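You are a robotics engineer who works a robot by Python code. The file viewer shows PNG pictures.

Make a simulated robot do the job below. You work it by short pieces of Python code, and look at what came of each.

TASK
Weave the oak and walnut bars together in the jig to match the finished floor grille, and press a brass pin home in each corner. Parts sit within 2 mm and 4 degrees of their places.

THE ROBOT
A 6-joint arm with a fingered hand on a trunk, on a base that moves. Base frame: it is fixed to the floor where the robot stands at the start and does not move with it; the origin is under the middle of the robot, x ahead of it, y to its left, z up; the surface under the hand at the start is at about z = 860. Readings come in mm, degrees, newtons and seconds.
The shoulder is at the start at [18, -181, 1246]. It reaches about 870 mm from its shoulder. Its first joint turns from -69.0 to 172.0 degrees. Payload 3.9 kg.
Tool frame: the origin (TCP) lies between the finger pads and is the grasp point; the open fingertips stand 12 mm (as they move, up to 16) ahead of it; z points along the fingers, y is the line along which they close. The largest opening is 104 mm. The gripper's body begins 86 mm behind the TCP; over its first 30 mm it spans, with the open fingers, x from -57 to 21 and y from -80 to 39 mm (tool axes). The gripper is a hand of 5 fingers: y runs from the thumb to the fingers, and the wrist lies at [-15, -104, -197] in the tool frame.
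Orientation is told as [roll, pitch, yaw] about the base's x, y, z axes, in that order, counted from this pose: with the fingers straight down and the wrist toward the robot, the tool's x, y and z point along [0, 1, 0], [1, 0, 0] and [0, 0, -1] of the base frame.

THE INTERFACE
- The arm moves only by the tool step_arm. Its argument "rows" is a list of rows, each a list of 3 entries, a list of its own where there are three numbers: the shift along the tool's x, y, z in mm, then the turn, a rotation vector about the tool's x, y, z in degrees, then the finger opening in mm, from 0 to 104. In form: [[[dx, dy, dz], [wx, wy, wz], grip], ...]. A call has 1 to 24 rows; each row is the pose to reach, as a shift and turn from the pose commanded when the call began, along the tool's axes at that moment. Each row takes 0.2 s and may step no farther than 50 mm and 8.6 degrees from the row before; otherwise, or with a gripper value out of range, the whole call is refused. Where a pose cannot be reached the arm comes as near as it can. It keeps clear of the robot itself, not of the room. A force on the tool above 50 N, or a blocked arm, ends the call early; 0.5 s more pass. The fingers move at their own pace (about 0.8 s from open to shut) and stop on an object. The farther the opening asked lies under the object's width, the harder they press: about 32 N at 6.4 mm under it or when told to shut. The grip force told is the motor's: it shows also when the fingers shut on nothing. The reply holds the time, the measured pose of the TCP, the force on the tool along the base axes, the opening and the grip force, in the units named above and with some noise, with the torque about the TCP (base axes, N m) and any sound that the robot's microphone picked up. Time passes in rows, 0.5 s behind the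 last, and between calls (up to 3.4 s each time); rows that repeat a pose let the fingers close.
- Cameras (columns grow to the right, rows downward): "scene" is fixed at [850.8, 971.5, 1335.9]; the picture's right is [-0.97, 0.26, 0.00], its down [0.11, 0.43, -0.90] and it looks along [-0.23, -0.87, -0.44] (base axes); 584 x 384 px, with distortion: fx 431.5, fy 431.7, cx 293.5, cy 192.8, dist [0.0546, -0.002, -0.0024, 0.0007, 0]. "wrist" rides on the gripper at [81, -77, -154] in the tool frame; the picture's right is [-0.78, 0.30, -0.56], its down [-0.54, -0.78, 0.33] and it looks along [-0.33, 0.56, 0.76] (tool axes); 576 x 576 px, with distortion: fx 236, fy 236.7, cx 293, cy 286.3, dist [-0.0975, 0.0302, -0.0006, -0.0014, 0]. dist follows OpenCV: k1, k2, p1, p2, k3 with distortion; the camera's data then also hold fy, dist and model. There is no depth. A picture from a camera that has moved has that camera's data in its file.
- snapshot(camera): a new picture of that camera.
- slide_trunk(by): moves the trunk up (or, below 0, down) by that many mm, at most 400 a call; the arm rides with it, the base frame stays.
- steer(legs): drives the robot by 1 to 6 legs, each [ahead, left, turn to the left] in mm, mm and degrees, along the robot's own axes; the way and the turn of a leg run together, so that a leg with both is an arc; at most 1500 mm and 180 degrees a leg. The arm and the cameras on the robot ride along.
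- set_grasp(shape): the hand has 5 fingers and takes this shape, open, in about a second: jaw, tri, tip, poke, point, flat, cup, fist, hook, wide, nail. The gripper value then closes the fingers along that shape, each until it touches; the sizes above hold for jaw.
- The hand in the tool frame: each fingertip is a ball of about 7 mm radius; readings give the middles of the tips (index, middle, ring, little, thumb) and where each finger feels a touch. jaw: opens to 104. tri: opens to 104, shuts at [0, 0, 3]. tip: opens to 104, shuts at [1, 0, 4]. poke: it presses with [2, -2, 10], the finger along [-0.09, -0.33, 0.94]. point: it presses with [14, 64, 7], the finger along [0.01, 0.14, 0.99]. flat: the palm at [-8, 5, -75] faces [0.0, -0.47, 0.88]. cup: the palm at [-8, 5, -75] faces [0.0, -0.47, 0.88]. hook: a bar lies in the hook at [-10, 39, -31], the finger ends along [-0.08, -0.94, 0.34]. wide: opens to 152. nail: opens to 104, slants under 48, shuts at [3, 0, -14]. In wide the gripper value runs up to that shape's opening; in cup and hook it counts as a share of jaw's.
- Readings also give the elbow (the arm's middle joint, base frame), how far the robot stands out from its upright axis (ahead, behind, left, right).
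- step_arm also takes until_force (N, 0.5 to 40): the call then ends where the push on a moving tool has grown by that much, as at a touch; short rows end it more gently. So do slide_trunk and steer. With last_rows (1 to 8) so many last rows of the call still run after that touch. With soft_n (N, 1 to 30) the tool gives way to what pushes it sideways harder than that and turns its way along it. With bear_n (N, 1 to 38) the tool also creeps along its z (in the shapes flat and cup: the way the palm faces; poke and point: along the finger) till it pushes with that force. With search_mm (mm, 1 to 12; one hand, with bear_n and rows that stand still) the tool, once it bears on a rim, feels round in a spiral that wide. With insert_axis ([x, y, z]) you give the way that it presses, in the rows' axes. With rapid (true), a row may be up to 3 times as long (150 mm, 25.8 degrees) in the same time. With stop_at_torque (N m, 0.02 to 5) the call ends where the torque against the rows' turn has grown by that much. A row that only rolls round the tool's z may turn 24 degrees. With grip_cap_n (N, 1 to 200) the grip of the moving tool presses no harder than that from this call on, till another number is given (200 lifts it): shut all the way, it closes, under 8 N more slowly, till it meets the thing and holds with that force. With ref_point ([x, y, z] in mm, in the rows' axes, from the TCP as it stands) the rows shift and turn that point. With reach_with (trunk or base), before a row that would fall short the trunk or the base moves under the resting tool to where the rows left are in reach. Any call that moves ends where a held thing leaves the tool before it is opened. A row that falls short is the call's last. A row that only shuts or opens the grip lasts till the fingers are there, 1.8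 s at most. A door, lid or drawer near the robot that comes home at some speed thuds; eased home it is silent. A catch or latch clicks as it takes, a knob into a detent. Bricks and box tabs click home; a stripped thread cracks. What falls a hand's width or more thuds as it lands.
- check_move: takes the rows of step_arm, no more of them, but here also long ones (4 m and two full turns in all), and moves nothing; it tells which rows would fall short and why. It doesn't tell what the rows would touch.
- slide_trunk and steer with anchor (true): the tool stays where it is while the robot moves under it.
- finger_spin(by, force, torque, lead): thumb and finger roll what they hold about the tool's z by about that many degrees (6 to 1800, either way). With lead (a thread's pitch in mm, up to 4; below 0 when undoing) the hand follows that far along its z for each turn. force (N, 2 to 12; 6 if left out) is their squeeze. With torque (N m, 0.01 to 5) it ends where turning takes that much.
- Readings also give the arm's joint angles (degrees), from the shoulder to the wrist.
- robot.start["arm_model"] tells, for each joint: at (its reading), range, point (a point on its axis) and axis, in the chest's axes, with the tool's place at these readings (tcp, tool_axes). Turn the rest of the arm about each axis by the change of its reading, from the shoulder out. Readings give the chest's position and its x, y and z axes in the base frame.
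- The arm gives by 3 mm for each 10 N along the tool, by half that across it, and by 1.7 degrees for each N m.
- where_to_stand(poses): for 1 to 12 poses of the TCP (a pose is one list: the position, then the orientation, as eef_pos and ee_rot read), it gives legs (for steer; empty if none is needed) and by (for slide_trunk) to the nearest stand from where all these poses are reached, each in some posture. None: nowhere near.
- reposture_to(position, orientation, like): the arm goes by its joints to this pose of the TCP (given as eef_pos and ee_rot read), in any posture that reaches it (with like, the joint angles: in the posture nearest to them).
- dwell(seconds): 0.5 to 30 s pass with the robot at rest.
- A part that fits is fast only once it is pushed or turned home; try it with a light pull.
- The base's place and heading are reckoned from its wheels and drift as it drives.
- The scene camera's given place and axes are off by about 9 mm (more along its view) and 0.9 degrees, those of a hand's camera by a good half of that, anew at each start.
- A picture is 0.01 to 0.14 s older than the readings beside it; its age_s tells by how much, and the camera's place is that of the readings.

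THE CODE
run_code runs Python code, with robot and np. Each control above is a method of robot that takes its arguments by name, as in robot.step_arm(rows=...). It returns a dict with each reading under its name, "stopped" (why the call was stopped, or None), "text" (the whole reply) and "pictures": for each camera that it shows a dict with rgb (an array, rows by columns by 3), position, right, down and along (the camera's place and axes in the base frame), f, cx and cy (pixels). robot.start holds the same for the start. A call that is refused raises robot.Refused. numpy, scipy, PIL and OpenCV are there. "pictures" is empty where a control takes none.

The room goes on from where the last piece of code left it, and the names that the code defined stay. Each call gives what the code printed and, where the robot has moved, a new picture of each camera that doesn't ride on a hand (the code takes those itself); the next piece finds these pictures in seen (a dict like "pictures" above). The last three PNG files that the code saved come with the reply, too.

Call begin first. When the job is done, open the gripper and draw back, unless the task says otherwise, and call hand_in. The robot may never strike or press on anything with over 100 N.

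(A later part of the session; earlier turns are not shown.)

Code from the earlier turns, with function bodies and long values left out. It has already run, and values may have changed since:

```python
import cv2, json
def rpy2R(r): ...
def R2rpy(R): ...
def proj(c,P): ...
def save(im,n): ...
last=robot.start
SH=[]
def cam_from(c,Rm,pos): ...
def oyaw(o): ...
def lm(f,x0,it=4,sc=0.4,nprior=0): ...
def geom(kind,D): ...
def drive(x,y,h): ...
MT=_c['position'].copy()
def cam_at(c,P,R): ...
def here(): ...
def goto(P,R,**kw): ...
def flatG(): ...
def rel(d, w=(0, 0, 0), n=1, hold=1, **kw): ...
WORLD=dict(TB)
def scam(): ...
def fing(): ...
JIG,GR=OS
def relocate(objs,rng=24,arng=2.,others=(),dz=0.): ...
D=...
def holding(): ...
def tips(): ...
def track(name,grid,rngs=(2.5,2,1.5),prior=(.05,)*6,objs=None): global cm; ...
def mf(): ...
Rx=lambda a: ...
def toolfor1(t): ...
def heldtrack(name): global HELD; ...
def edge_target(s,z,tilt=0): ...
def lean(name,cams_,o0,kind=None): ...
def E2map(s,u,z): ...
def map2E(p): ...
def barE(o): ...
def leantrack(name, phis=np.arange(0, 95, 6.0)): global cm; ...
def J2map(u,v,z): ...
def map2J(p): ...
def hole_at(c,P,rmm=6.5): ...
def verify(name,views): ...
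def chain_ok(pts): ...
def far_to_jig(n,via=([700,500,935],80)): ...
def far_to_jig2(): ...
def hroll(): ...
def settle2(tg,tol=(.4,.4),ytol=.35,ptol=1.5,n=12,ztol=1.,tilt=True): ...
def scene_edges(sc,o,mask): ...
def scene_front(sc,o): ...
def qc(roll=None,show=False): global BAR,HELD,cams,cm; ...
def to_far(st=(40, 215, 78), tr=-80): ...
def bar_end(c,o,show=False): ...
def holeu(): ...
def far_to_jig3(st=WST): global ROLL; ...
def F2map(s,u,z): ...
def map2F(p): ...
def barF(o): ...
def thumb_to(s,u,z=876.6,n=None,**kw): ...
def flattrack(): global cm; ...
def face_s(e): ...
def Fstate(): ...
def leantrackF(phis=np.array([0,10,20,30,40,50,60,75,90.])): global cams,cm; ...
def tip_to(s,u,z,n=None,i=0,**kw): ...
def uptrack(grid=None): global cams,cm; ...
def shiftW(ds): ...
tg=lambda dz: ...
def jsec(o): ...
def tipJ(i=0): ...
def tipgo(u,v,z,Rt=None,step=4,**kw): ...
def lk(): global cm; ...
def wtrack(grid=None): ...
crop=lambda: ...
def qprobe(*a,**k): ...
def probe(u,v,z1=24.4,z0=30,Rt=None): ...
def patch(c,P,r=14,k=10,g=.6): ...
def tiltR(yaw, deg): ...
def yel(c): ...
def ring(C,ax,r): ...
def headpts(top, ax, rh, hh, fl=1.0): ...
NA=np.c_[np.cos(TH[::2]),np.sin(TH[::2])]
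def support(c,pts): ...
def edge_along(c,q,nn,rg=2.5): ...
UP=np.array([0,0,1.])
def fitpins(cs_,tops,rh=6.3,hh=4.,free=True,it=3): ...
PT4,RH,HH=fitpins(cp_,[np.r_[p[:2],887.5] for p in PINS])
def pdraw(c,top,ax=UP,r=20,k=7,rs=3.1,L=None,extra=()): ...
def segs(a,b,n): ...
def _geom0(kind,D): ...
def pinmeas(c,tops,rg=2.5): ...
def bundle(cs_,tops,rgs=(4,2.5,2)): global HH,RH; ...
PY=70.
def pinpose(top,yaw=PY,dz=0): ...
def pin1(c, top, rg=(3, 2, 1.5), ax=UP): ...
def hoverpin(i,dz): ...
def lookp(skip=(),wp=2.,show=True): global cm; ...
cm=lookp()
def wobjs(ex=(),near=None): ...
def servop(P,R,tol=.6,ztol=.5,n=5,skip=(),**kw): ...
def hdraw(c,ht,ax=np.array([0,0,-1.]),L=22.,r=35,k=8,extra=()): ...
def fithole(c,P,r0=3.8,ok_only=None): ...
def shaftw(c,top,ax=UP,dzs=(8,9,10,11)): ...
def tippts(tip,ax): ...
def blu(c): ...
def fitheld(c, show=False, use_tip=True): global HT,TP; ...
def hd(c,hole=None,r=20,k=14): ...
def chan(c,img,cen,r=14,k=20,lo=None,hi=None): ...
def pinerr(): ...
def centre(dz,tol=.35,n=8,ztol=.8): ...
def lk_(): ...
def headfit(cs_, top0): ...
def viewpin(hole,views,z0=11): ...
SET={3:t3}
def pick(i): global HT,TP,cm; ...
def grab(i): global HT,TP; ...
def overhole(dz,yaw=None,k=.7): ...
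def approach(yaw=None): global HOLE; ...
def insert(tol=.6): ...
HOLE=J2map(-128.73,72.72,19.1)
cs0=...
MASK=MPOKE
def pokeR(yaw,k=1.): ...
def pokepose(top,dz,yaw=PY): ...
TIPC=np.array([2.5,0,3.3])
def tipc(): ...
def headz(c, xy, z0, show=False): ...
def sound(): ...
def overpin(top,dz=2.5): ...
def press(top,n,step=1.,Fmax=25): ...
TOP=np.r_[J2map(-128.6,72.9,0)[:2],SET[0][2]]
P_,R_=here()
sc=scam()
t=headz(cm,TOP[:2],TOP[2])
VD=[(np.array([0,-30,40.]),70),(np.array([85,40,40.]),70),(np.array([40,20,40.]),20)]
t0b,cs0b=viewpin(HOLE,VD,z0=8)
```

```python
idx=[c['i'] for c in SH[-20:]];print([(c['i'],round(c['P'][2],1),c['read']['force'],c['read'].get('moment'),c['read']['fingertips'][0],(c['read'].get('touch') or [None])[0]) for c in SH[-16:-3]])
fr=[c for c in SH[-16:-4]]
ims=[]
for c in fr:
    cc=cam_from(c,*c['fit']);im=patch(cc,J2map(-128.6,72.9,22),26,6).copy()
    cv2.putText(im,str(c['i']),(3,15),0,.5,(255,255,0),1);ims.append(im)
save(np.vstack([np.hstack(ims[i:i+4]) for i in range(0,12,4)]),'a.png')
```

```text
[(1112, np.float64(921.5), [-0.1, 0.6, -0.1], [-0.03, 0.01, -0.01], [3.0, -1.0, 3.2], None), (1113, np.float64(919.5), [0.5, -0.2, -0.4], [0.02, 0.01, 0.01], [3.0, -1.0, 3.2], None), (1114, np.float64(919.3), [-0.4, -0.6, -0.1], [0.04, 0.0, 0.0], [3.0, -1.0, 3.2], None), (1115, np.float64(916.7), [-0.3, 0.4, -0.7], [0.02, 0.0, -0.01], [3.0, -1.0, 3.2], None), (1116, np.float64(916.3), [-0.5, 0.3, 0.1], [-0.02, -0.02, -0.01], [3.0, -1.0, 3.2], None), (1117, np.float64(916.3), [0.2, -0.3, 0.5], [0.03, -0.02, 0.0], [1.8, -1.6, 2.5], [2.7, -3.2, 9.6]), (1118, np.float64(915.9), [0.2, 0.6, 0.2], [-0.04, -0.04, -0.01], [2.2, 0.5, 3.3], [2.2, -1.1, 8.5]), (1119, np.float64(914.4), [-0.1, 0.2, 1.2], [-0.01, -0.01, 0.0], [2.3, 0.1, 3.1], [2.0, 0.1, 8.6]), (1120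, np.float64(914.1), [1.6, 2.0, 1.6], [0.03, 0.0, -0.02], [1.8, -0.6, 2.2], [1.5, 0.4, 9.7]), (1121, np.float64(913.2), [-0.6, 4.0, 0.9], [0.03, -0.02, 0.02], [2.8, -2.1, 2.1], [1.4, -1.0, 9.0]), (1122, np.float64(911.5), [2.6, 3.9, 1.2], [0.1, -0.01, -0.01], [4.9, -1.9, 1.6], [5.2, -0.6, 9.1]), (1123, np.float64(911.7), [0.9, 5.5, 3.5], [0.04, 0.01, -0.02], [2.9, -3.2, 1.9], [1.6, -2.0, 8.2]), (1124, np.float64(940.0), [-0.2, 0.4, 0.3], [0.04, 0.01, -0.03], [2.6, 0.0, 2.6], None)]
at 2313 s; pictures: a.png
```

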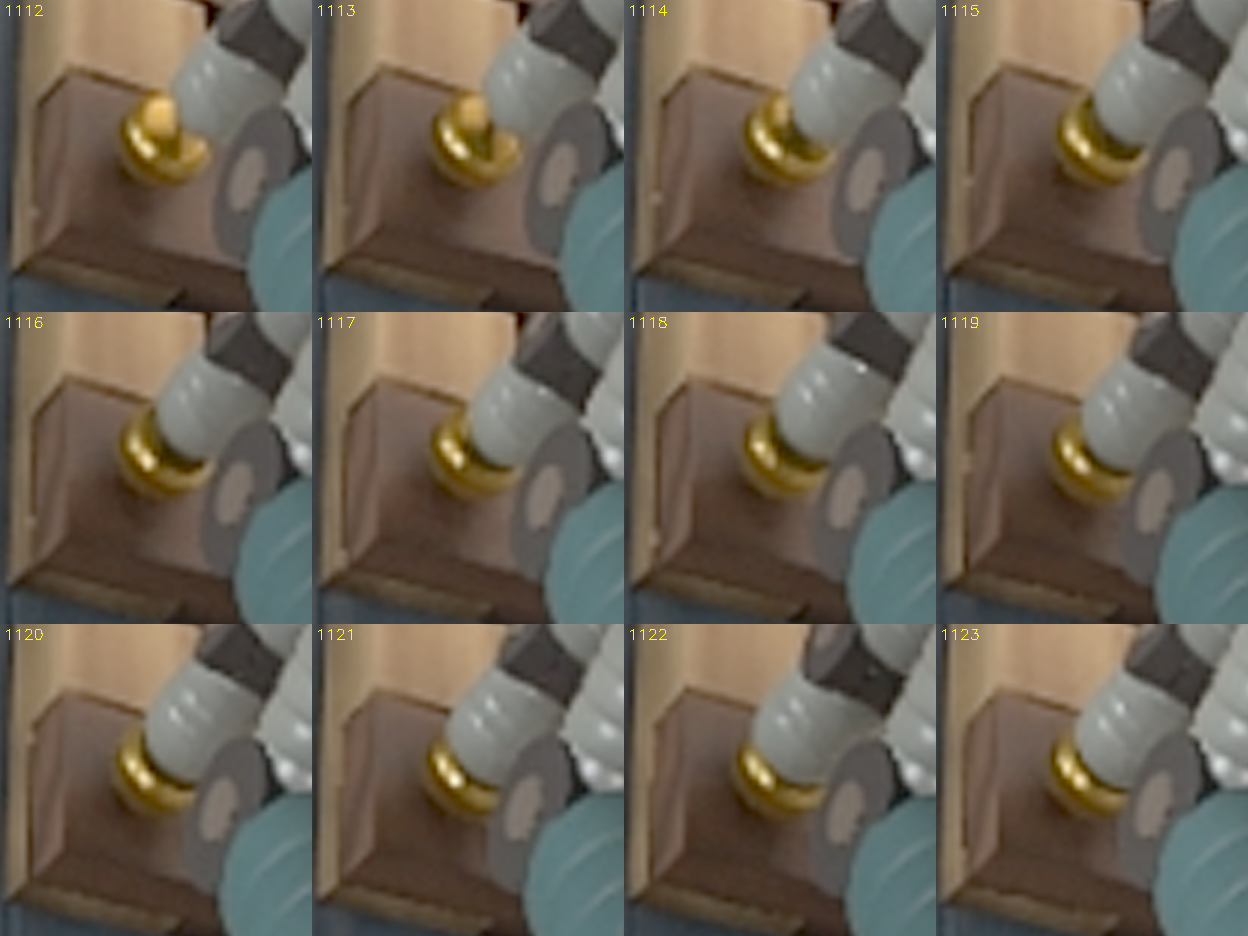

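```python
SCREF=scam();SC0=SCREF['rgb'].copy()
TOP=J2map(-128.6,73.1,19.1+9.)
TIPC=np.array([2.4,1.5,3.3])   # between the ball's middle and the nail
def pokepose(top,dz,yaw=PY,k=0.):
    R=pokeR(yaw,k) if k else rpy2R([0,0,yaw]);return top+[0,0,7.4+dz]-R@TIPC,R
goto(*pokepose(TOP,25),step=20);lk_();goto(*pokepose(TOP,6),step=8);lk_();overpin(TOP,2.)
def press(top,n,step=1.,Fmax=25,Flat=5):
    ims=[];ZW=JIG['t'][2]+19.1
    for k in range(n):
        r=rel([0,0,-step],n=1,hold=2);snd=sound();F_=mf();lk_();tc=tipc();P,R=here();th=(last.get('touch') or [None])[0]
        print(k,'tip z %.2f'%(tc[2]-7.2-ZW),'xy',(tc-top)[:2].round(1),'F',F_,last['fingertips'][0],None if th is None else (P+R@th-np.r_[top[:2],ZW]).round(1),snd,r['stopped'] or '')
        ims.append(patch(cm,np.r_[top[:2],ZW+3],26,6))
        if F_[2]>Fmax or np.hypot(*F_[:2])>max(Flat,.4*F_[2]) or r['stopped']: break
    ims+=[ims[0]*0]*(-len(ims)%5);save(np.vstack([np.hstack(ims[i:i+5]) for i in range(0,len(ims),5)]),'a.png')
press(TOP,10,Fmax=14,Flat=4)
```

```text
over [-0.22 -0.38  9.87]
0 tip z 11.19 xy [-0. -0.] F [-0.15  0.26  0.27] [2.6, 0.0, 2.6] None [] 
1 tip z 9.59 xy [ 0.4 -0.5] F [ 0.15 -0.27  0.38] [2.6, 0.0, 2.6] [-1.9  2.   8.8] [] 
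2 tip z 9.62 xy [ 0.5 -0.5] F [-0.22 -0.04  0.91] [2.2, -1.5, 3.4] [-1.5  2.5  8.7] [] 
3 tip z 9.31 xy [ 0.4 -0.8] F [-0.88 -0.13  3.99] [2.5, 0.2, 2.2] [-1.1  2.1  9. ] [] 
4 tip z 9.20 xy [ 0.4 -0.7] F [-0.41 -0.64  3.87] [1.9, 1.1, 2.8] [-1.5  2.2  8.8] [] 
5 tip z 8.78 xy [ 0.3 -0.8] F [0.49 0.05 5.17] [1.9, 1.1, 2.8] [-1.   3.5  8.5] [] 
6 tip z 8.60 xy [ 0.5 -0.6] F [-0.13  0.03  5.48] [2.0, 1.5, 2.5] [-0.6  3.6  8.1] [] 
7 tip z 8.04 xy [ 0.7 -0.1] F [-0.46 -0.3   6.62] [1.7, 1.2, 3.6] [-1.1  3.7  7.2] [] 
8 tip z 7.24 xy [1.  0.2] F [-0.02 -0.17  7.49] [1.7, 0.5, 3.2] [-0.5  3.6  7.3] [] 
9 tip z 6.72 xy [0.9 0.2] F [-0.55 -0.24  8.85] [1.7, 0.5, 3.2] [-1.2  3.6  7.2] []
at 2332 s; pictures: scene, a.png
```

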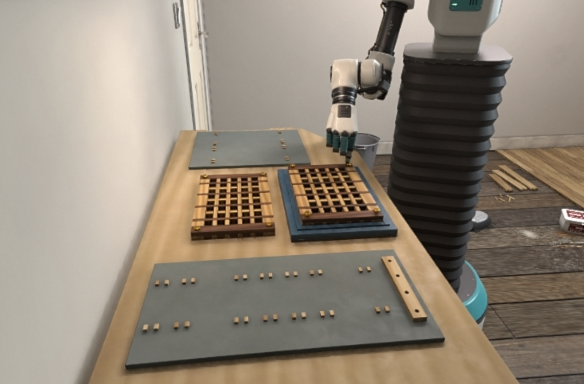

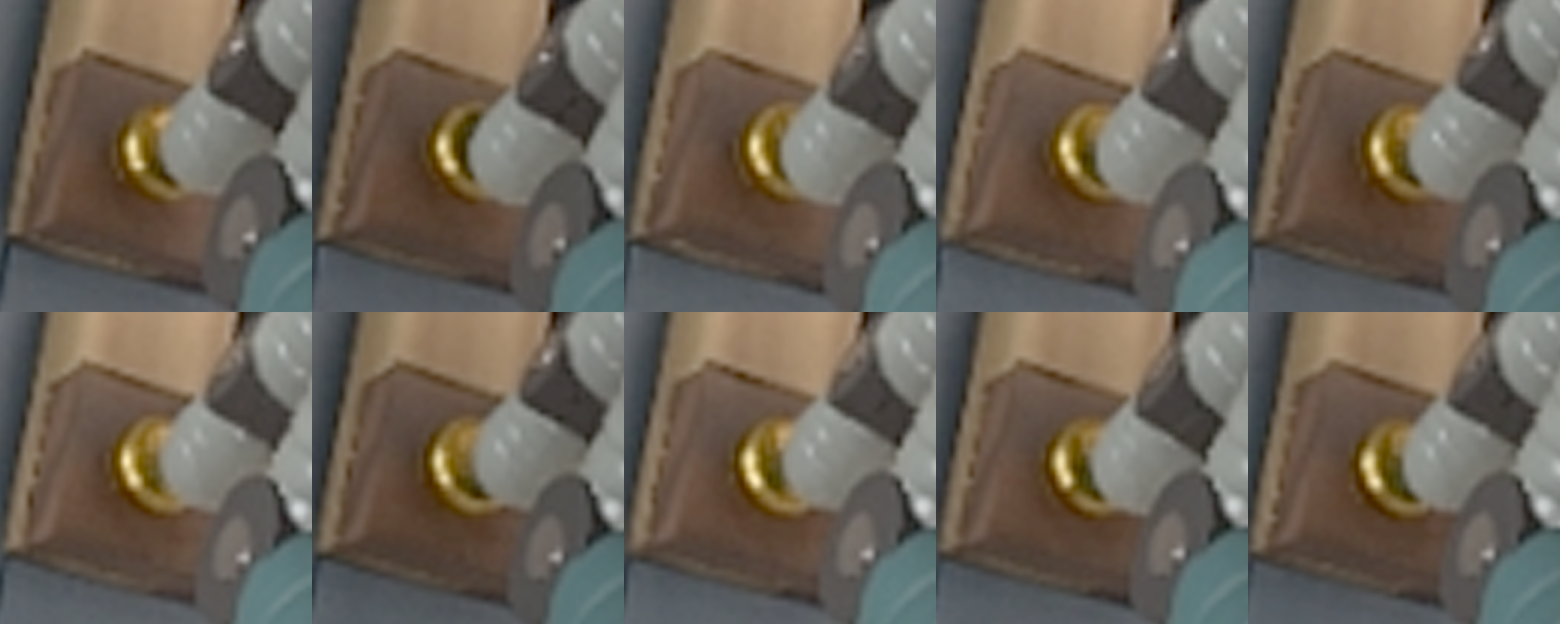

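```python
press(TOP,10,Fmax=22,Flat=4)
```

```text
0 tip z 5.97 xy [1.1 0.4] F [-0.99 -1.15  9.36] [1.7, 0.5, 3.2] [-0.9  3.6  5.3] [] 
1 tip z 6.06 xy [0.8 0.1] F [ 0.24 -0.49 10.3 ] [1.7, 1.5, 3.3] [-0.6  2.9  6.6] [] 
2 tip z 5.69 xy [0.9 0.1] F [-0.47 -1.56 12.23] [2.1, 0.0, 2.7] [0.2 3.9 5.8] [] 
3 tip z 5.97 xy [1.1 0.6] F [-0.95 -1.47 13.67] [2.1, 0.0, 2.7] [-0.7  3.6  5.6] [] 
4 tip z 5.81 xy [1.6 1.3] F [-0.32 -1.14 15.02] [2.1, 0.0, 2.7] [0.  4.  5.9] [] 
5 tip z 3.06 xy [1.6 3. ] F [ 2.27  1.88 14.45] [3.2, -6.4, 0.6] [-4.1 -2.7  5.4] [] 
6 tip z -3.69 xy [ 0.2 -0.1] F [ 2.56  3.58 12.47] [4.7, -10.1, -2.0] [-4.7 -5.6  2.9] [] 
7 tip z -3.85 xy [ 0.5 -0.3] F [-1.83 -1.81  6.05] [3.3, -10.4, -2.1] [-3.3 -5.2  4.1] [] 
8 tip z -3.70 xy [ 0.3 -0.7] F [-3.08 -2.26  7.83] [4.1, -9.5, -2.4] [-3.9 -5.   4.3] [] 
9 tip z -3.97 xy [ 0.5 -0.4] F [-2.24 -2.87  9.69] [3.2, -10.5, -2.4] [-3.3 -4.9  4.7] []
at 2345 s; pictures: scene, a.png
```

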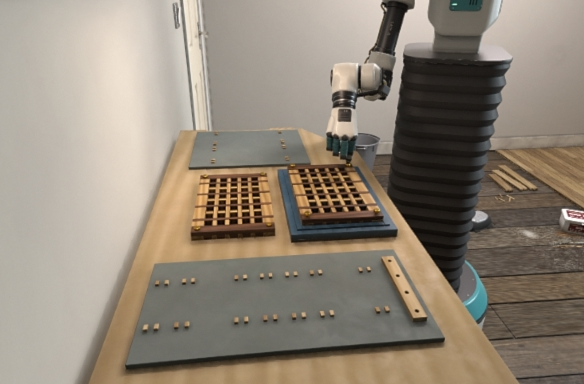

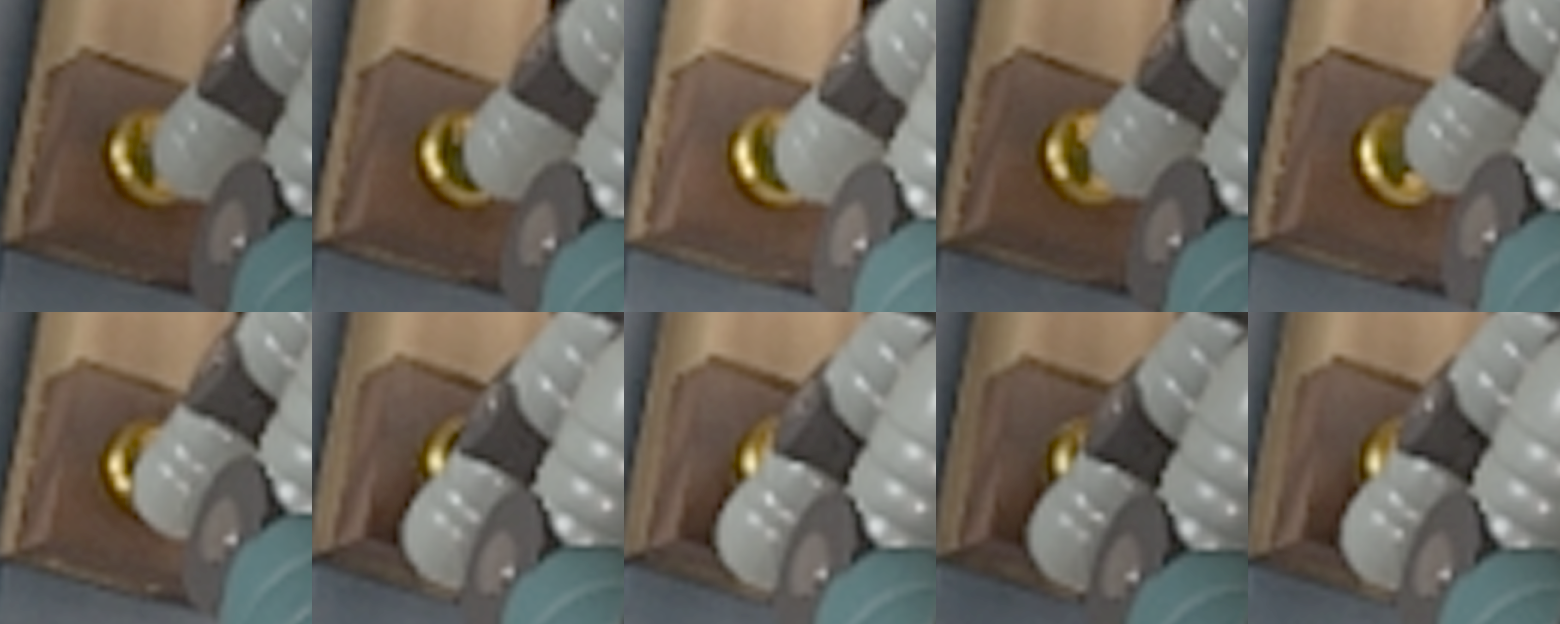

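```python
rel([0,0,8],n=4);rel([0,0,25],n=3);fing();flatG()
t0c,cs0c=viewpin(HOLE,VD,z0=7)
save(np.vstack([np.hstack([patch(c,HOLE+[0,0,5],22,10) for c in cs_]) for cs_ in(cs0b,cs0c)]),'b.png')
```

```text
w 0.1 ff 0.1 [[2.3, 0.8, 3.1], [-9.0, -3.9, -47.5], [5.8, -3.1, -40.5]] None F [-0.6, 0.1, -0.6]
head top (jig) [-127.99   72.26   24.9 ] over walnut 5.80 off hole [0.55 0.67] res 0.26
at 2355 s; pictures: scene, a.png, b.png
```

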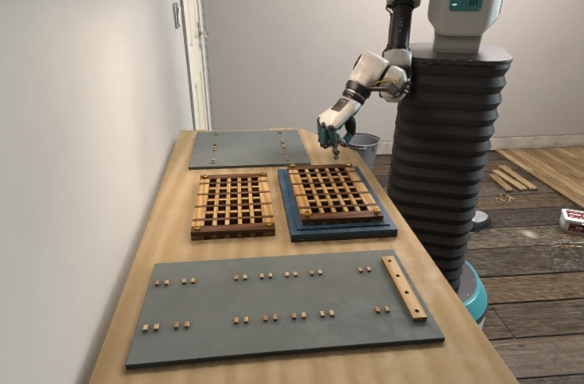

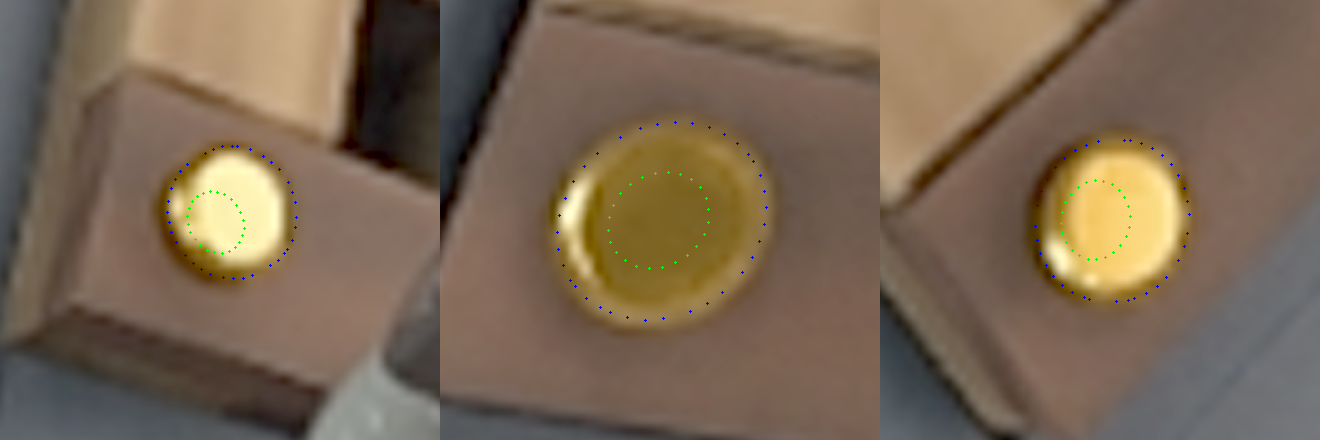

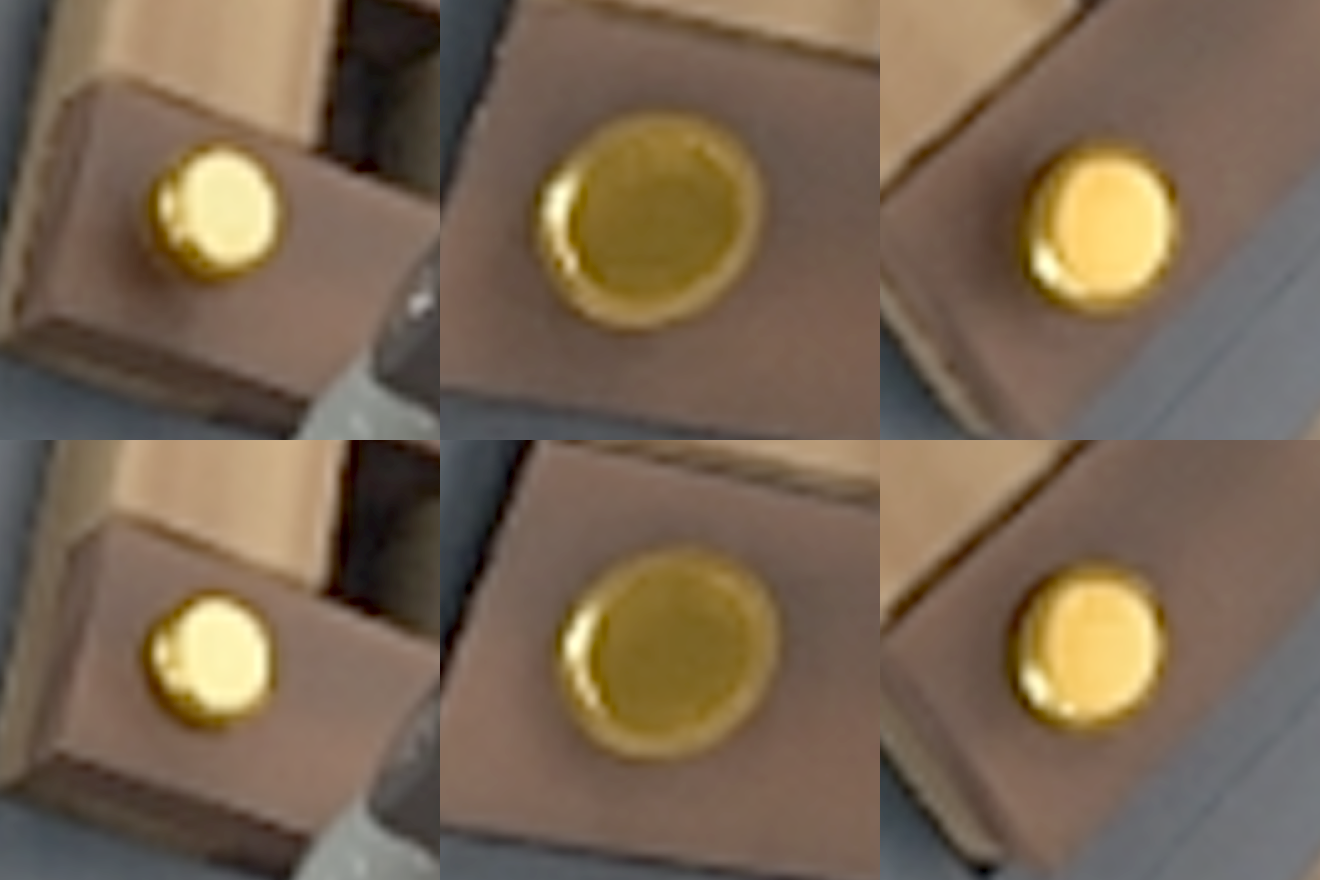

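```python
def presspin(u,v,zh=9.):
    global TOP
    TOP=J2map(u,v,19.1+zh);flatG()
    goto(*pokepose(TOP,30),step=20);lk_();goto(*pokepose(TOP,6),step=8);lk_();overpin(TOP,1.5)
    press(TOP,20,Fmax=12.6,Flat=4)
presspin(-128.8,-73.9)
```

```text
over [-0.25  0.32  9.11]
0 tip z 9.85 xy [-0.  -0.1] F [-0.03 -0.13 -0.21] [2.3, 0.8, 3.1] None [] 
1 tip z 9.60 xy [-0.8 -0.2] F [-0.03  0.19  1.23] [2.3, 0.8, 3.1] [-2.4  3.1  8.8] [] 
2 tip z 9.76 xy [-1.6 -0.3] F [ 0.73 -0.04  3.05] [2.3, 0.8, 3.1] [-3.2  3.1  9.7] [] 
3 tip z 8.95 xy [-1.   0.2] F [0.48 0.63 3.29] [1.6, -0.6, 2.1] [-2.2  3.5  8.8] [] 
4 tip z 8.42 xy [-0.9  0.4] F [-0.32 -0.46  5.2 ] [1.6, -0.6, 2.1] [-2.8  3.7  8. ] [] 
5 tip z 8.10 xy [-1.3 -0.3] F [-0.35 -0.19  5.59] [1.9, -0.3, 3.2] [-2.5  3.   8.2] [] 
6 tip z 7.64 xy [-1.1 -0.2] F [-0.98 -0.44  6.67] [2.4, 1.9, 3.2] [-2.5  4.   7.1] [] 
7 tip z 7.24 xy [-0.8  0.2] F [-0.02  1.12  6.52] [1.7, 0.9, 2.7] [-1.9  3.7  7.2] [] 
8 tip z 7.58 xy [-1.3 -0.1] F [1.07 0.38 5.39] [2.6, -0.3, 3.0] [-2.6  2.6  6.7] [] 
9 tip z 6.73 xy [-1.1 -0.1] F [-0.35  0.35  7.16] [2.9, 1.6, 2.4] [-2.5  2.8  6.5] [] 
10 tip z 5.82 xy [-0.6  0.5] F [-0.81 -0.37  7.16] [0.6, -1.1, 2.9] [-2.1  3.   6.2] [] 
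11 tip z 5.78 xy [-1.1 -0.2] F [-1.74 -1.48  9.44] [1.7, 0.9, 3.1] [-2.3  2.8  5.2] [] 
12 tip z 5.47 xy [-1. -0.] F [-2.15 -1.76 11.24] [2.2, 0.1, 3.4] [-2.5  3.3  4.3] [] 
13 tip z 4.91 xy [-0.5  0.3] F [-2.98 -1.65 11.83] [2.2, 0.1, 3.4] [-2.4  3.5  5.2] [] 
14 tip z 5.23 xy [-0.8 -0.1] F [-2.66 -2.1  13.47] [2.2, 0.1, 3.4] [-2.7  3.3  4.8] []
at 2381 s; pictures: scene, a.png
```

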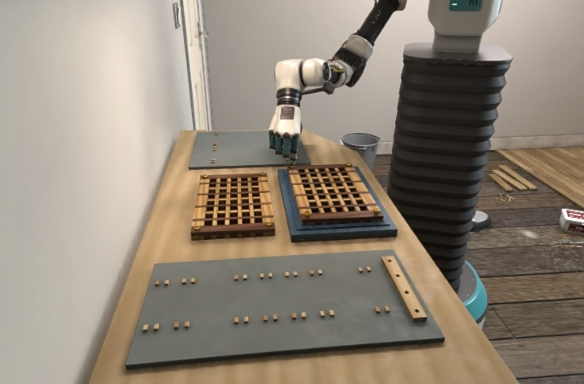

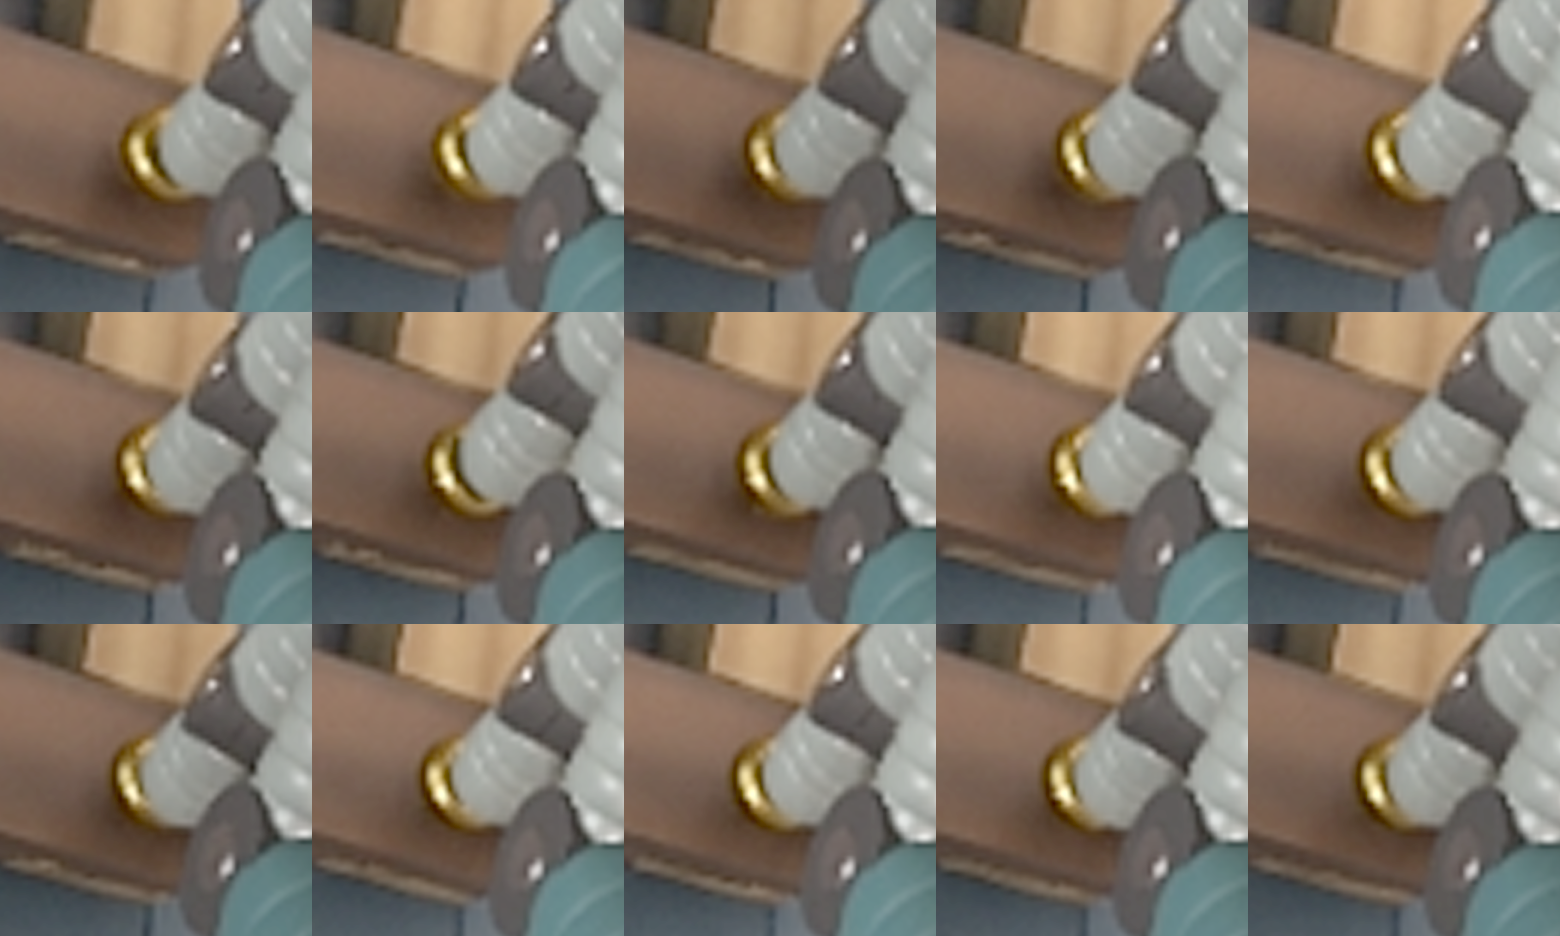

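```python
rel([0,0,14],n=7);rel([0,0,25],n=3);flatG()
H1=J2map(-128.75,-74.,19.1)
VD2=[(np.array([0,-30,40.]),70),(np.array([50,10,40.]),70),(np.array([0,30,40.]),20),(np.array([-50,-60,35.]),70)]
t1b,cs1b=viewpin(H1,VD2,z0=6)
GRo=WORLD['GR'];print(GRo['t'],oyaw(GRo),geom(GRo['kind'],D)[0][...,2].max())
ZG=GRo['t'][2]+geom(GRo['kind'],D)[0][...,2].max()
HG=GRo['t']+GRo['R']@[-128.3,73.1,0];HG[2]=ZG;print(HG)
print(chain_ok([(HG+d_+[0,0,20],y_) for d_,y_ in VD2]))
```

```text
head top (jig) [-128.05  -74.36   22.69] over walnut 3.59 off hole [0.45 0.65] res 0.26
[750.73  96.29 859.3 ] 82.3137824636856 19.029157740129534
[661.13 -21.09 878.32]
[(np.float64(0.0), 45, [33.0, 34.0, 64.0, 44.0, -66.0, -26.0]), (np.float64(14.7), 8, [55.0, 29.0, 30.0, 39.0, -59.0, -42.0]), (np.float64(1327.1), 0, [40.0, 17.0, 53.0, -7.0, -63.0, 34.0]), (np.float64(0.0), 41, [16.0, 39.0, 84.0, 46.0, -66.0, -14.0])]
at 2393 s; pictures: scene, a.png
```

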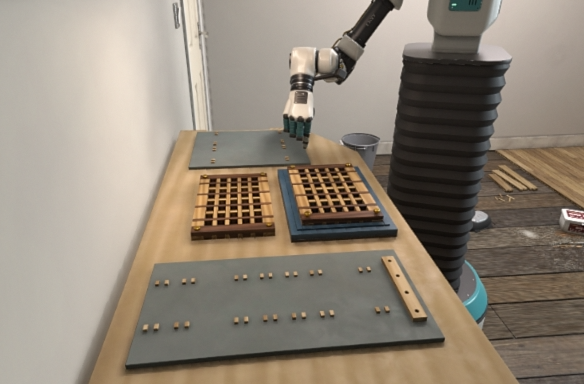

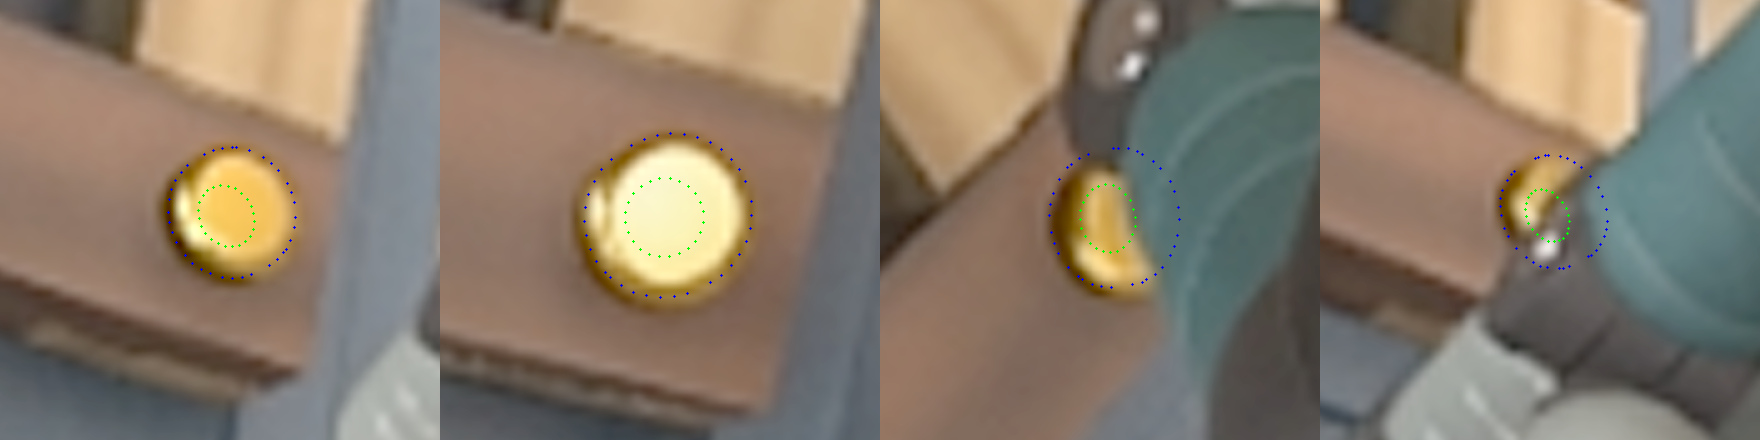

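```python
flatG();goto([540,-10,968],PY,step=25);drive(8,50,60.5);flatG();print(here()[0])
relocate(wobjs())
print(chain_ok([pokepose(J2map(128.6,-73.7,28),30),pokepose(J2map(128.6,-73.7,28),-8),pokepose(J2map(128.6,73,28),30),pokepose(J2map(128.6,73,28),-8)]))
presspin(128.6,-73.7)
```

```text
base [9.7, 45.4, 61.4] None [583.0, 306.0, 292.0, 426.0]
[584.86 342.88 966.83]
relocate [0.  1.5 0.  0. ] score 4.08 next 3.37
look 1177 tool [585.85 343.73 966.79] [ 0.09  0.42 69.91] shift [ 0.51  0.06 -0.51] res 0.21 n 844 
[(np.float64(0.0), 39, [4.0, 45.0, 98.0, 48.0, -63.0, -4.0]), (np.float64(0.0), 46, [4.0, 41.0, 93.0, 46.0, -60.0, -8.0]), (np.float64(0.0), 23, [-5.0, 27.0, 121.0, 26.0, -75.0, 5.0]), (np.float64(0.0), 23, [-6.0, 24.0, 116.0, 24.0, -70.0, 1.0])]
over [0.31 0.41 9.2 ]
0 tip z 10.31 xy [0.4 0.5] F [ 0.24 -0.17  0.11] [3.1, 0.4, 3.5] None [] 
1 tip z 9.64 xy [ 0.3 -0.2] F [0.46 0.1  1.58] [1.7, 0.2, 3.0] [-1.9  2.3  9.5] [] 
2 tip z 9.67 xy [ 0.3 -0.3] F [-0.01 -0.62  3.63] [1.6, 1.3, 2.8] [-1.1  2.9  8.5] [] 
3 tip z 9.69 xy [ 0.2 -0.5] F [-0.33 -0.54  3.1 ] [1.6, 1.3, 2.8] [-1.6  3.1  8.6] [] 
4 tip z 8.98 xy [ 0.3 -0.2] F [-0.45 -0.37  4.34] [1.6, 1.3, 2.8] [-1.   3.1  8.2] [] 
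5 tip z 8.17 xy [0.8 0.4] F [-0.23  0.32  5.2 ] [1.6, 1.3, 2.8] [-1.   3.   7.8] [] 
6 tip z 4.87 xy [-1.4 -2.1] F [0.44 0.4  1.66] [3.3, -5.3, 1.0] [-3.  -5.7  5.9] [] 
7 tip z 5.46 xy [-2. -4.] F [-4.43 -3.61  4.55] [3.0, -3.1, 2.1] [-2.4 -5.4  6.3] []
at 2415 s; pictures: scene, a.png
```

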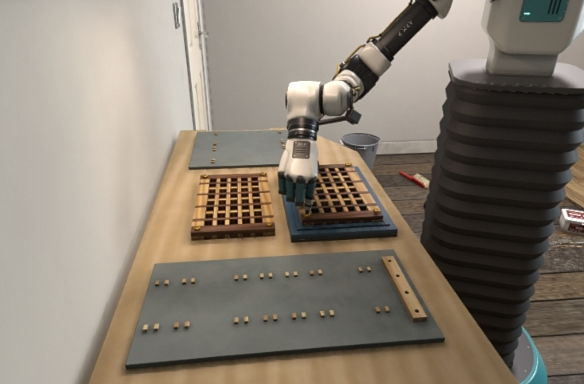

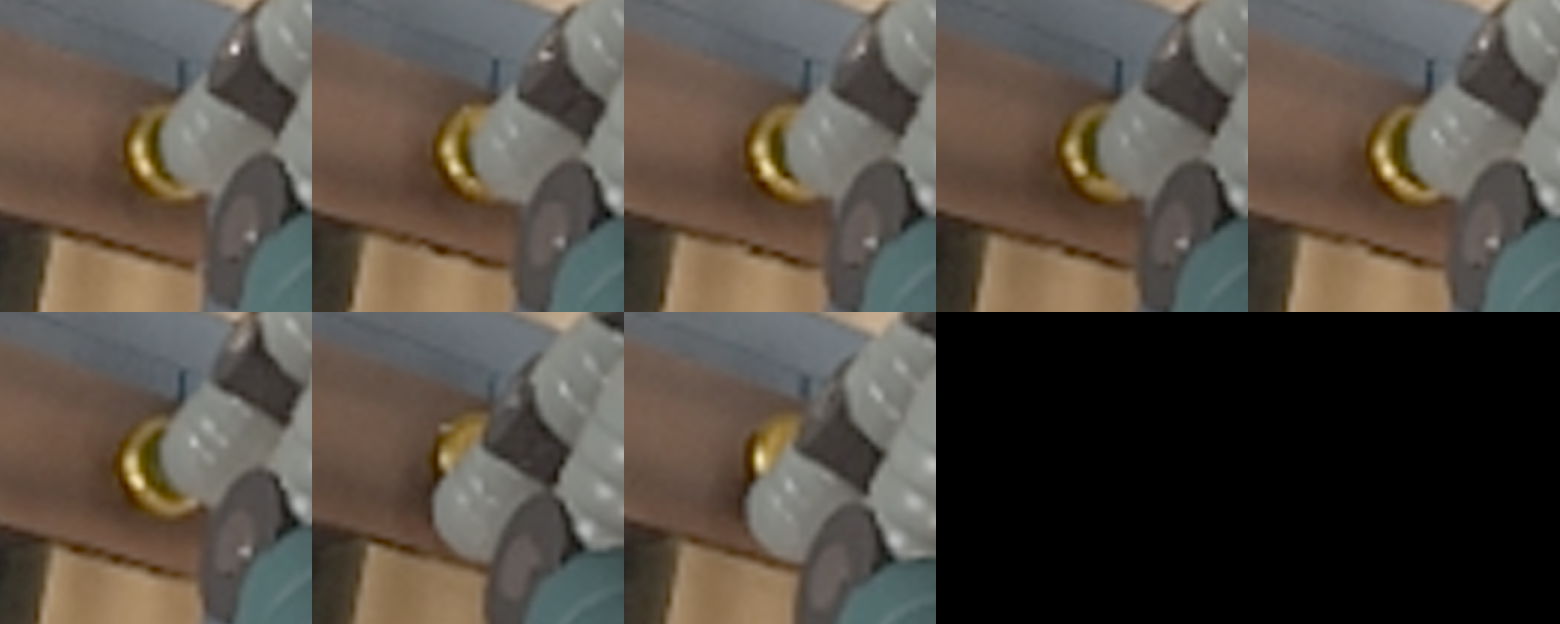

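```python
rel([0,0,10],n=5);rel([0,0,10],n=2);lk_();fing();ims0=[patch(cm,TOP-[0,0,6],26,6)]
def stroke(u,v,zh,travel,dy=0.):
    global TOP
    TOP=J2map(u,v,19.1+zh)+here()[1][:,1]*[dy,dy,0];goto(*pokepose(TOP,5),step=8);lk_();overpin(TOP,1.2)
    ZW=JIG['t'][2]+19.1
    r=rel([0,0,-travel],n=int(travel),hold=2);snd=sound();F_=mf();lk_();tc=tipc();P,R=here();th=(last.get('touch') or [None])[0]
    print('tip z %.2f'%(tc[2]-7.2-ZW),'xy',(tc-TOP)[:2].round(1),'F',F_,last['fingertips'][0],None if th is None else (P+R@th-np.r_[TOP[:2],ZW]).round(1),snd,r['stopped'] or '')
    return F_
F_=stroke(128.6,-73.7,8.,10);ims0.append(patch(cm,TOP-[0,0,5],26,6));save(np.hstack(ims0),'b.png')
```

```text
w 0.1 ff 0.1 [[1.3, 0.7, 3.5], [-9.0, -3.9, -47.5], [6.2, -3.2, -41.0]] None F [-0.7, -0.2, -0.2]
over [-0.25 -0.48  8.41]
tip z 5.22 xy [0.  0.3] F [-0.53  1.18 10.81] [1.4, -0.8, 3.1] [-2.   2.2  6.1] []
at 2425 s; pictures: scene, b.png
```

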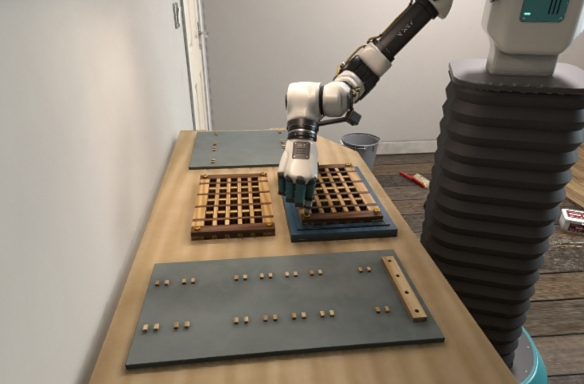

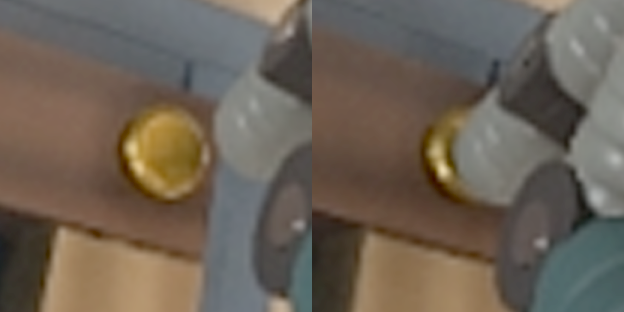

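```python
press(TOP,3,Fmax=13,Flat=4)
rel([0,0,14],n=7);rel([0,0,25],n=3);flatG()
TOP=J2map(128.7,72.9,28.1);goto(*pokepose(TOP,30),step=20);lk_()
F_=stroke(128.7,72.9,9.,11);save(patch(cm,TOP-[0,0,5],26,8),'b.png')
```

```text
0 tip z 5.60 xy [0.2 0.8] F [-0.48  0.   13.3 ] [2.3, 0.3, 2.8] [-1.7  3.6  5.3] [] 
over [0.24 0.52 9.  ]
tip z 5.91 xy [0.4 1.3] F [ 0.16 -1.12 13.9 ] [3.0, -0.2, 1.8] [-1.9  1.9  5.7] []
at 2439 s; pictures: scene, a.png, b.png
```

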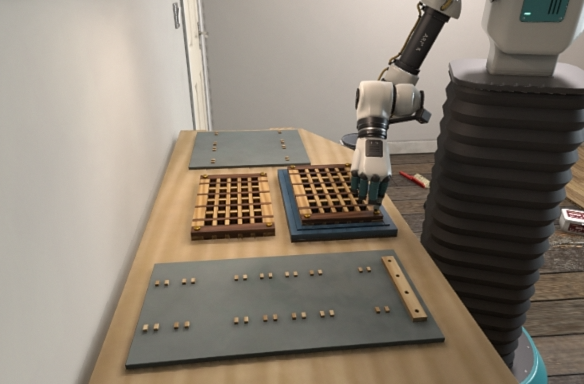

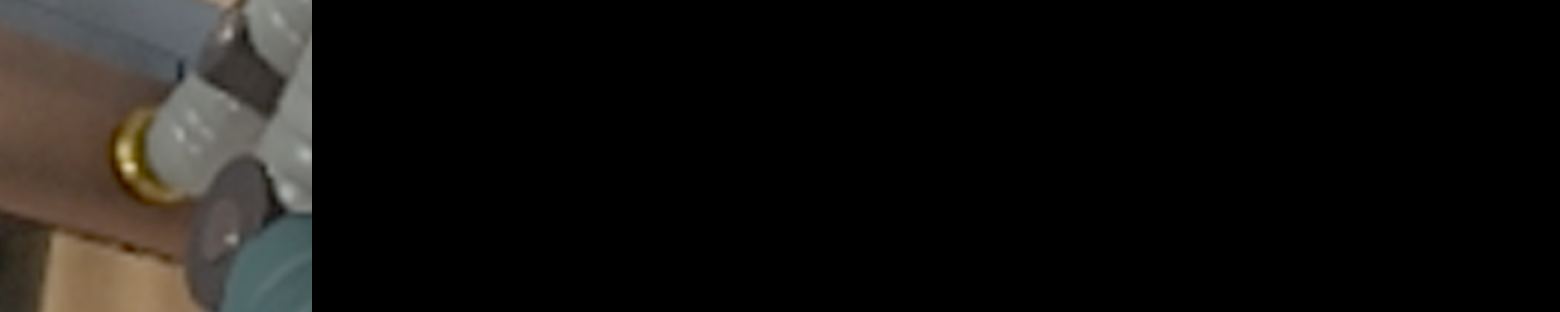

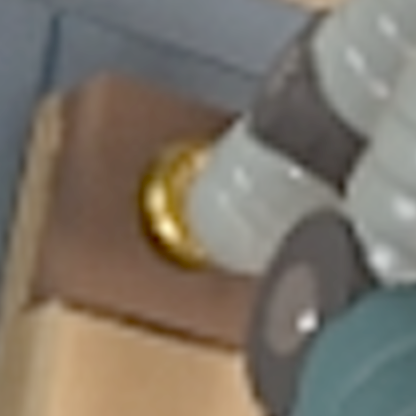

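```python
rel([0,0,14],n=7);rel([0,0,30],n=3);flatG()
def aimview(tgt,az,el,dist,yawpref=None):
    # hand pose that puts the camera at (az, el, dist) from tgt; search over the hand's lean and yaw
    cpos=tgt+dist*np.array([np.cos(np.radians(el))*np.cos(np.radians(az)),np.cos(np.radians(el))*np.sin(np.radians(az)),np.sin(np.radians(el))]);out=[]
    for yaw in range(-10,121,10):
        for tl in(0,10,20,30,40):
            R=tiltR(yaw,tl);P=cpos-R@MT
            low=min((P+R@np.array(q))[2] for q in([2,0,11],[-57,-80,-86],[21,-80,-86],[21,39,-86],[-57,39,-86],[101,-97,-140],[10,-30,-30]))
            if low<925: continue
            uv=proj(cam_at(cm,P,R),tgt).ravel()
            if not np.isfinite(uv).all() or uv.min()<40 or uv.max()>535: continue
            if MASK[max(0,int(uv[1])-22):int(uv[1])+22,max(0,int(uv[0])-22):int(uv[0])+22].any(): continue
            out.append((tl,abs(yaw-60),P,R))
    out.sort(key=lambda o:o[0]+o[1]*.2)
    for tl,_,P,R in out:
        ck=chain_ok([(P,R)])[0]
        if ck[0]<.5 and ck[1]>12: return P,R
    return None
HG2=GRo['t']+GRo['R']@[128.3,73.1,0];HG2[2]=ZG
for nm,tg_ in(('p3',J2map(128.6,-73.7,22)),('p2',J2map(128.7,72.9,22)),('model',HG2+[0,0,3])):
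    for az in(100,130,160,190):
        v=aimview(tg_,az,35,200);print(nm,az,None if v is None else (v[0].round(),R2rpy(v[1]).round()))
```

```text
p3 100 (array([708., 285., 937.]), array([-23., -20.,   4.]))
p3 130 (array([677., 325., 937.]), array([-23., -20.,  34.]))
p3 160 (array([631., 345., 937.]), array([-23., -20.,  64.]))
p3 190 (array([628., 231., 937.]), array([-23., -20.,  54.]))
p2 100 (array([563., 305., 937.]), array([-23., -20.,   4.]))
p2 130 (array([532., 345., 937.]), array([-23., -20.,  34.]))
p2 160 (array([485., 364., 937.]), array([-23., -20.,  64.]))
p2 190 (array([483., 250., 937.]), array([-23., -20.,  54.]))
model 100 None
model 130 (array([765., 308., 949.]), array([-31., -26.,  37.]))
model 160 (array([719., 332., 949.]), array([-31., -26.,  67.]))
model 190 (array([711., 248., 949.]), array([-31., -26.,  67.]))
at 2443 s; pictures: scene
```

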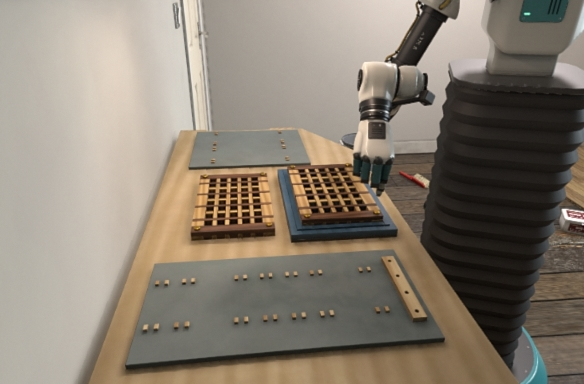

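```python
LV={}
def lowviews(items,azs,el=35,dist=200):
    rows=[]
    for nm,tg_ in items:
        row=[]
        for az in azs:
            v=aimview(tg_,az,el,dist)
            if v is None: row.append(np.zeros((440,440,3),np.uint8));continue
            goto(*v,step=25,astep=5);c=lk_();LV[nm,az]=c;im=patch(c,tg_,22,10).copy();cv2.putText(im,'%s %d'%(nm,az),(4,18),0,.6,(255,255,0),1);row.append(im)
        rows.append(np.hstack(row))
    save(np.vstack(rows),'a.png')
goto([500,300,960],PY,step=20)
lowviews((('p2',J2map(128.7,72.9,22)),('p3',J2map(128.6,-73.7,22)),('model',HG2+[0,0,3])),(130,160))
```

```text
at 2458 s; pictures: scene, a.png
```

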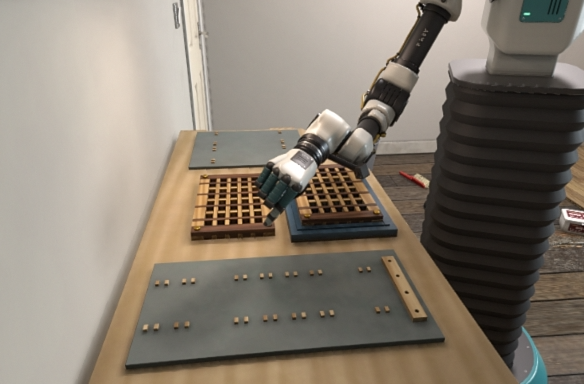

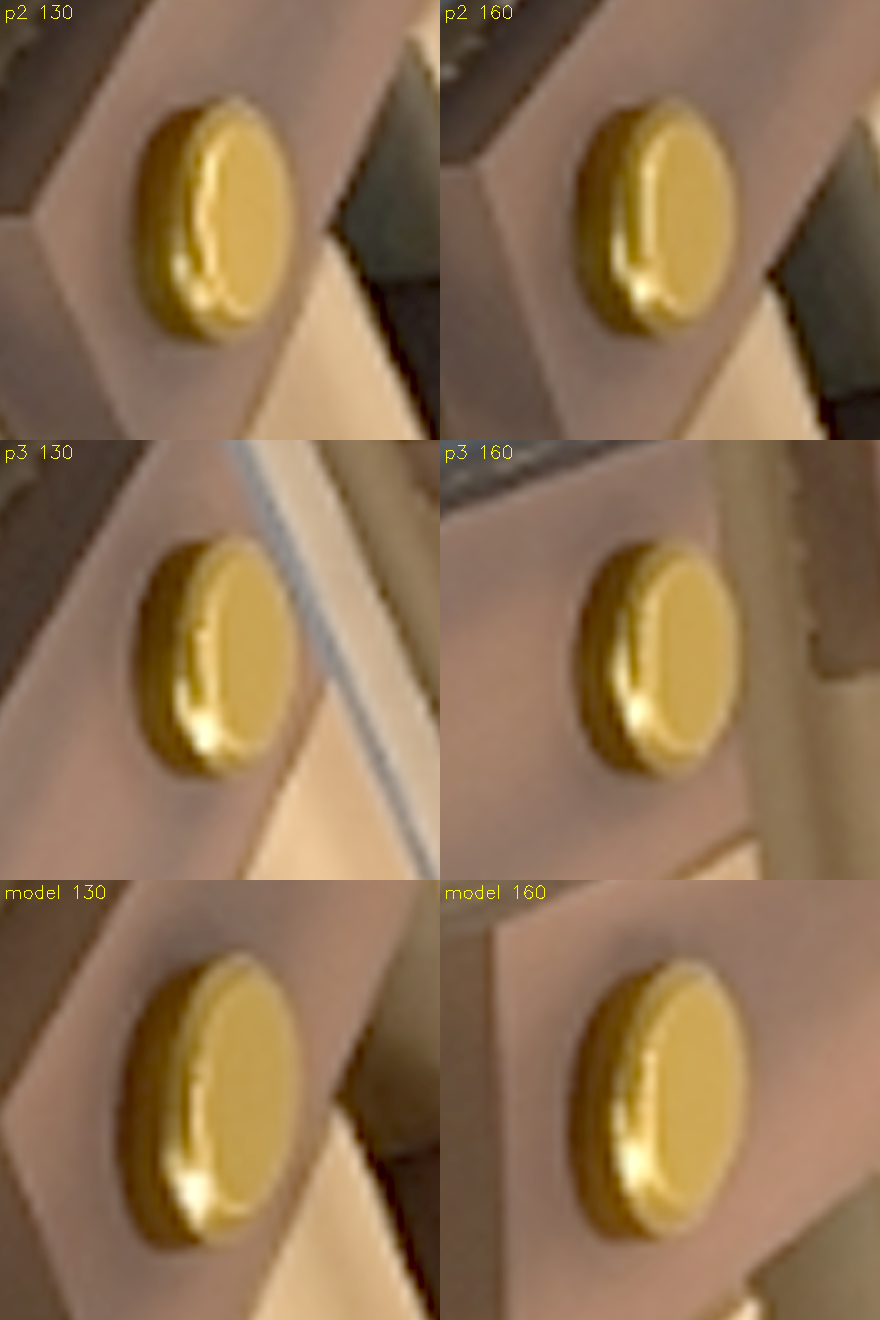

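```python
ITEMS=(('model',HG2+[0,0,3]),('p3',J2map(128.6,-73.7,22)),('p2',J2map(128.7,72.9,22)))
flatG();goto([700,300,965],PY,step=20,astep=5)
for nm,tg_ in ITEMS:
    v=aimview(tg_,200,80,215)
    goto(*v,step=25,astep=5);LV[nm,'top']=lk_()
    cs_=[LV[nm,k] for k in(130,160,'top')];t,e=headfit(cs_,tg_+[0,0,2]);zt=ZG if nm=='model' else JIG['t'][2]+19.03
    print(nm,'head over walnut %.2f'%(t[2]-zt),(t-tg_)[:2].round(2),'res %.2f'%e)
```

```text
model head over walnut 4.54 [0.01 0.13] res 0.24
p3 head over walnut 9.12 [-0.16  0.26] res 0.18
p2 head over walnut 4.40 [0.02 0.11] res 0.23
at 2467 s; pictures: scene
```

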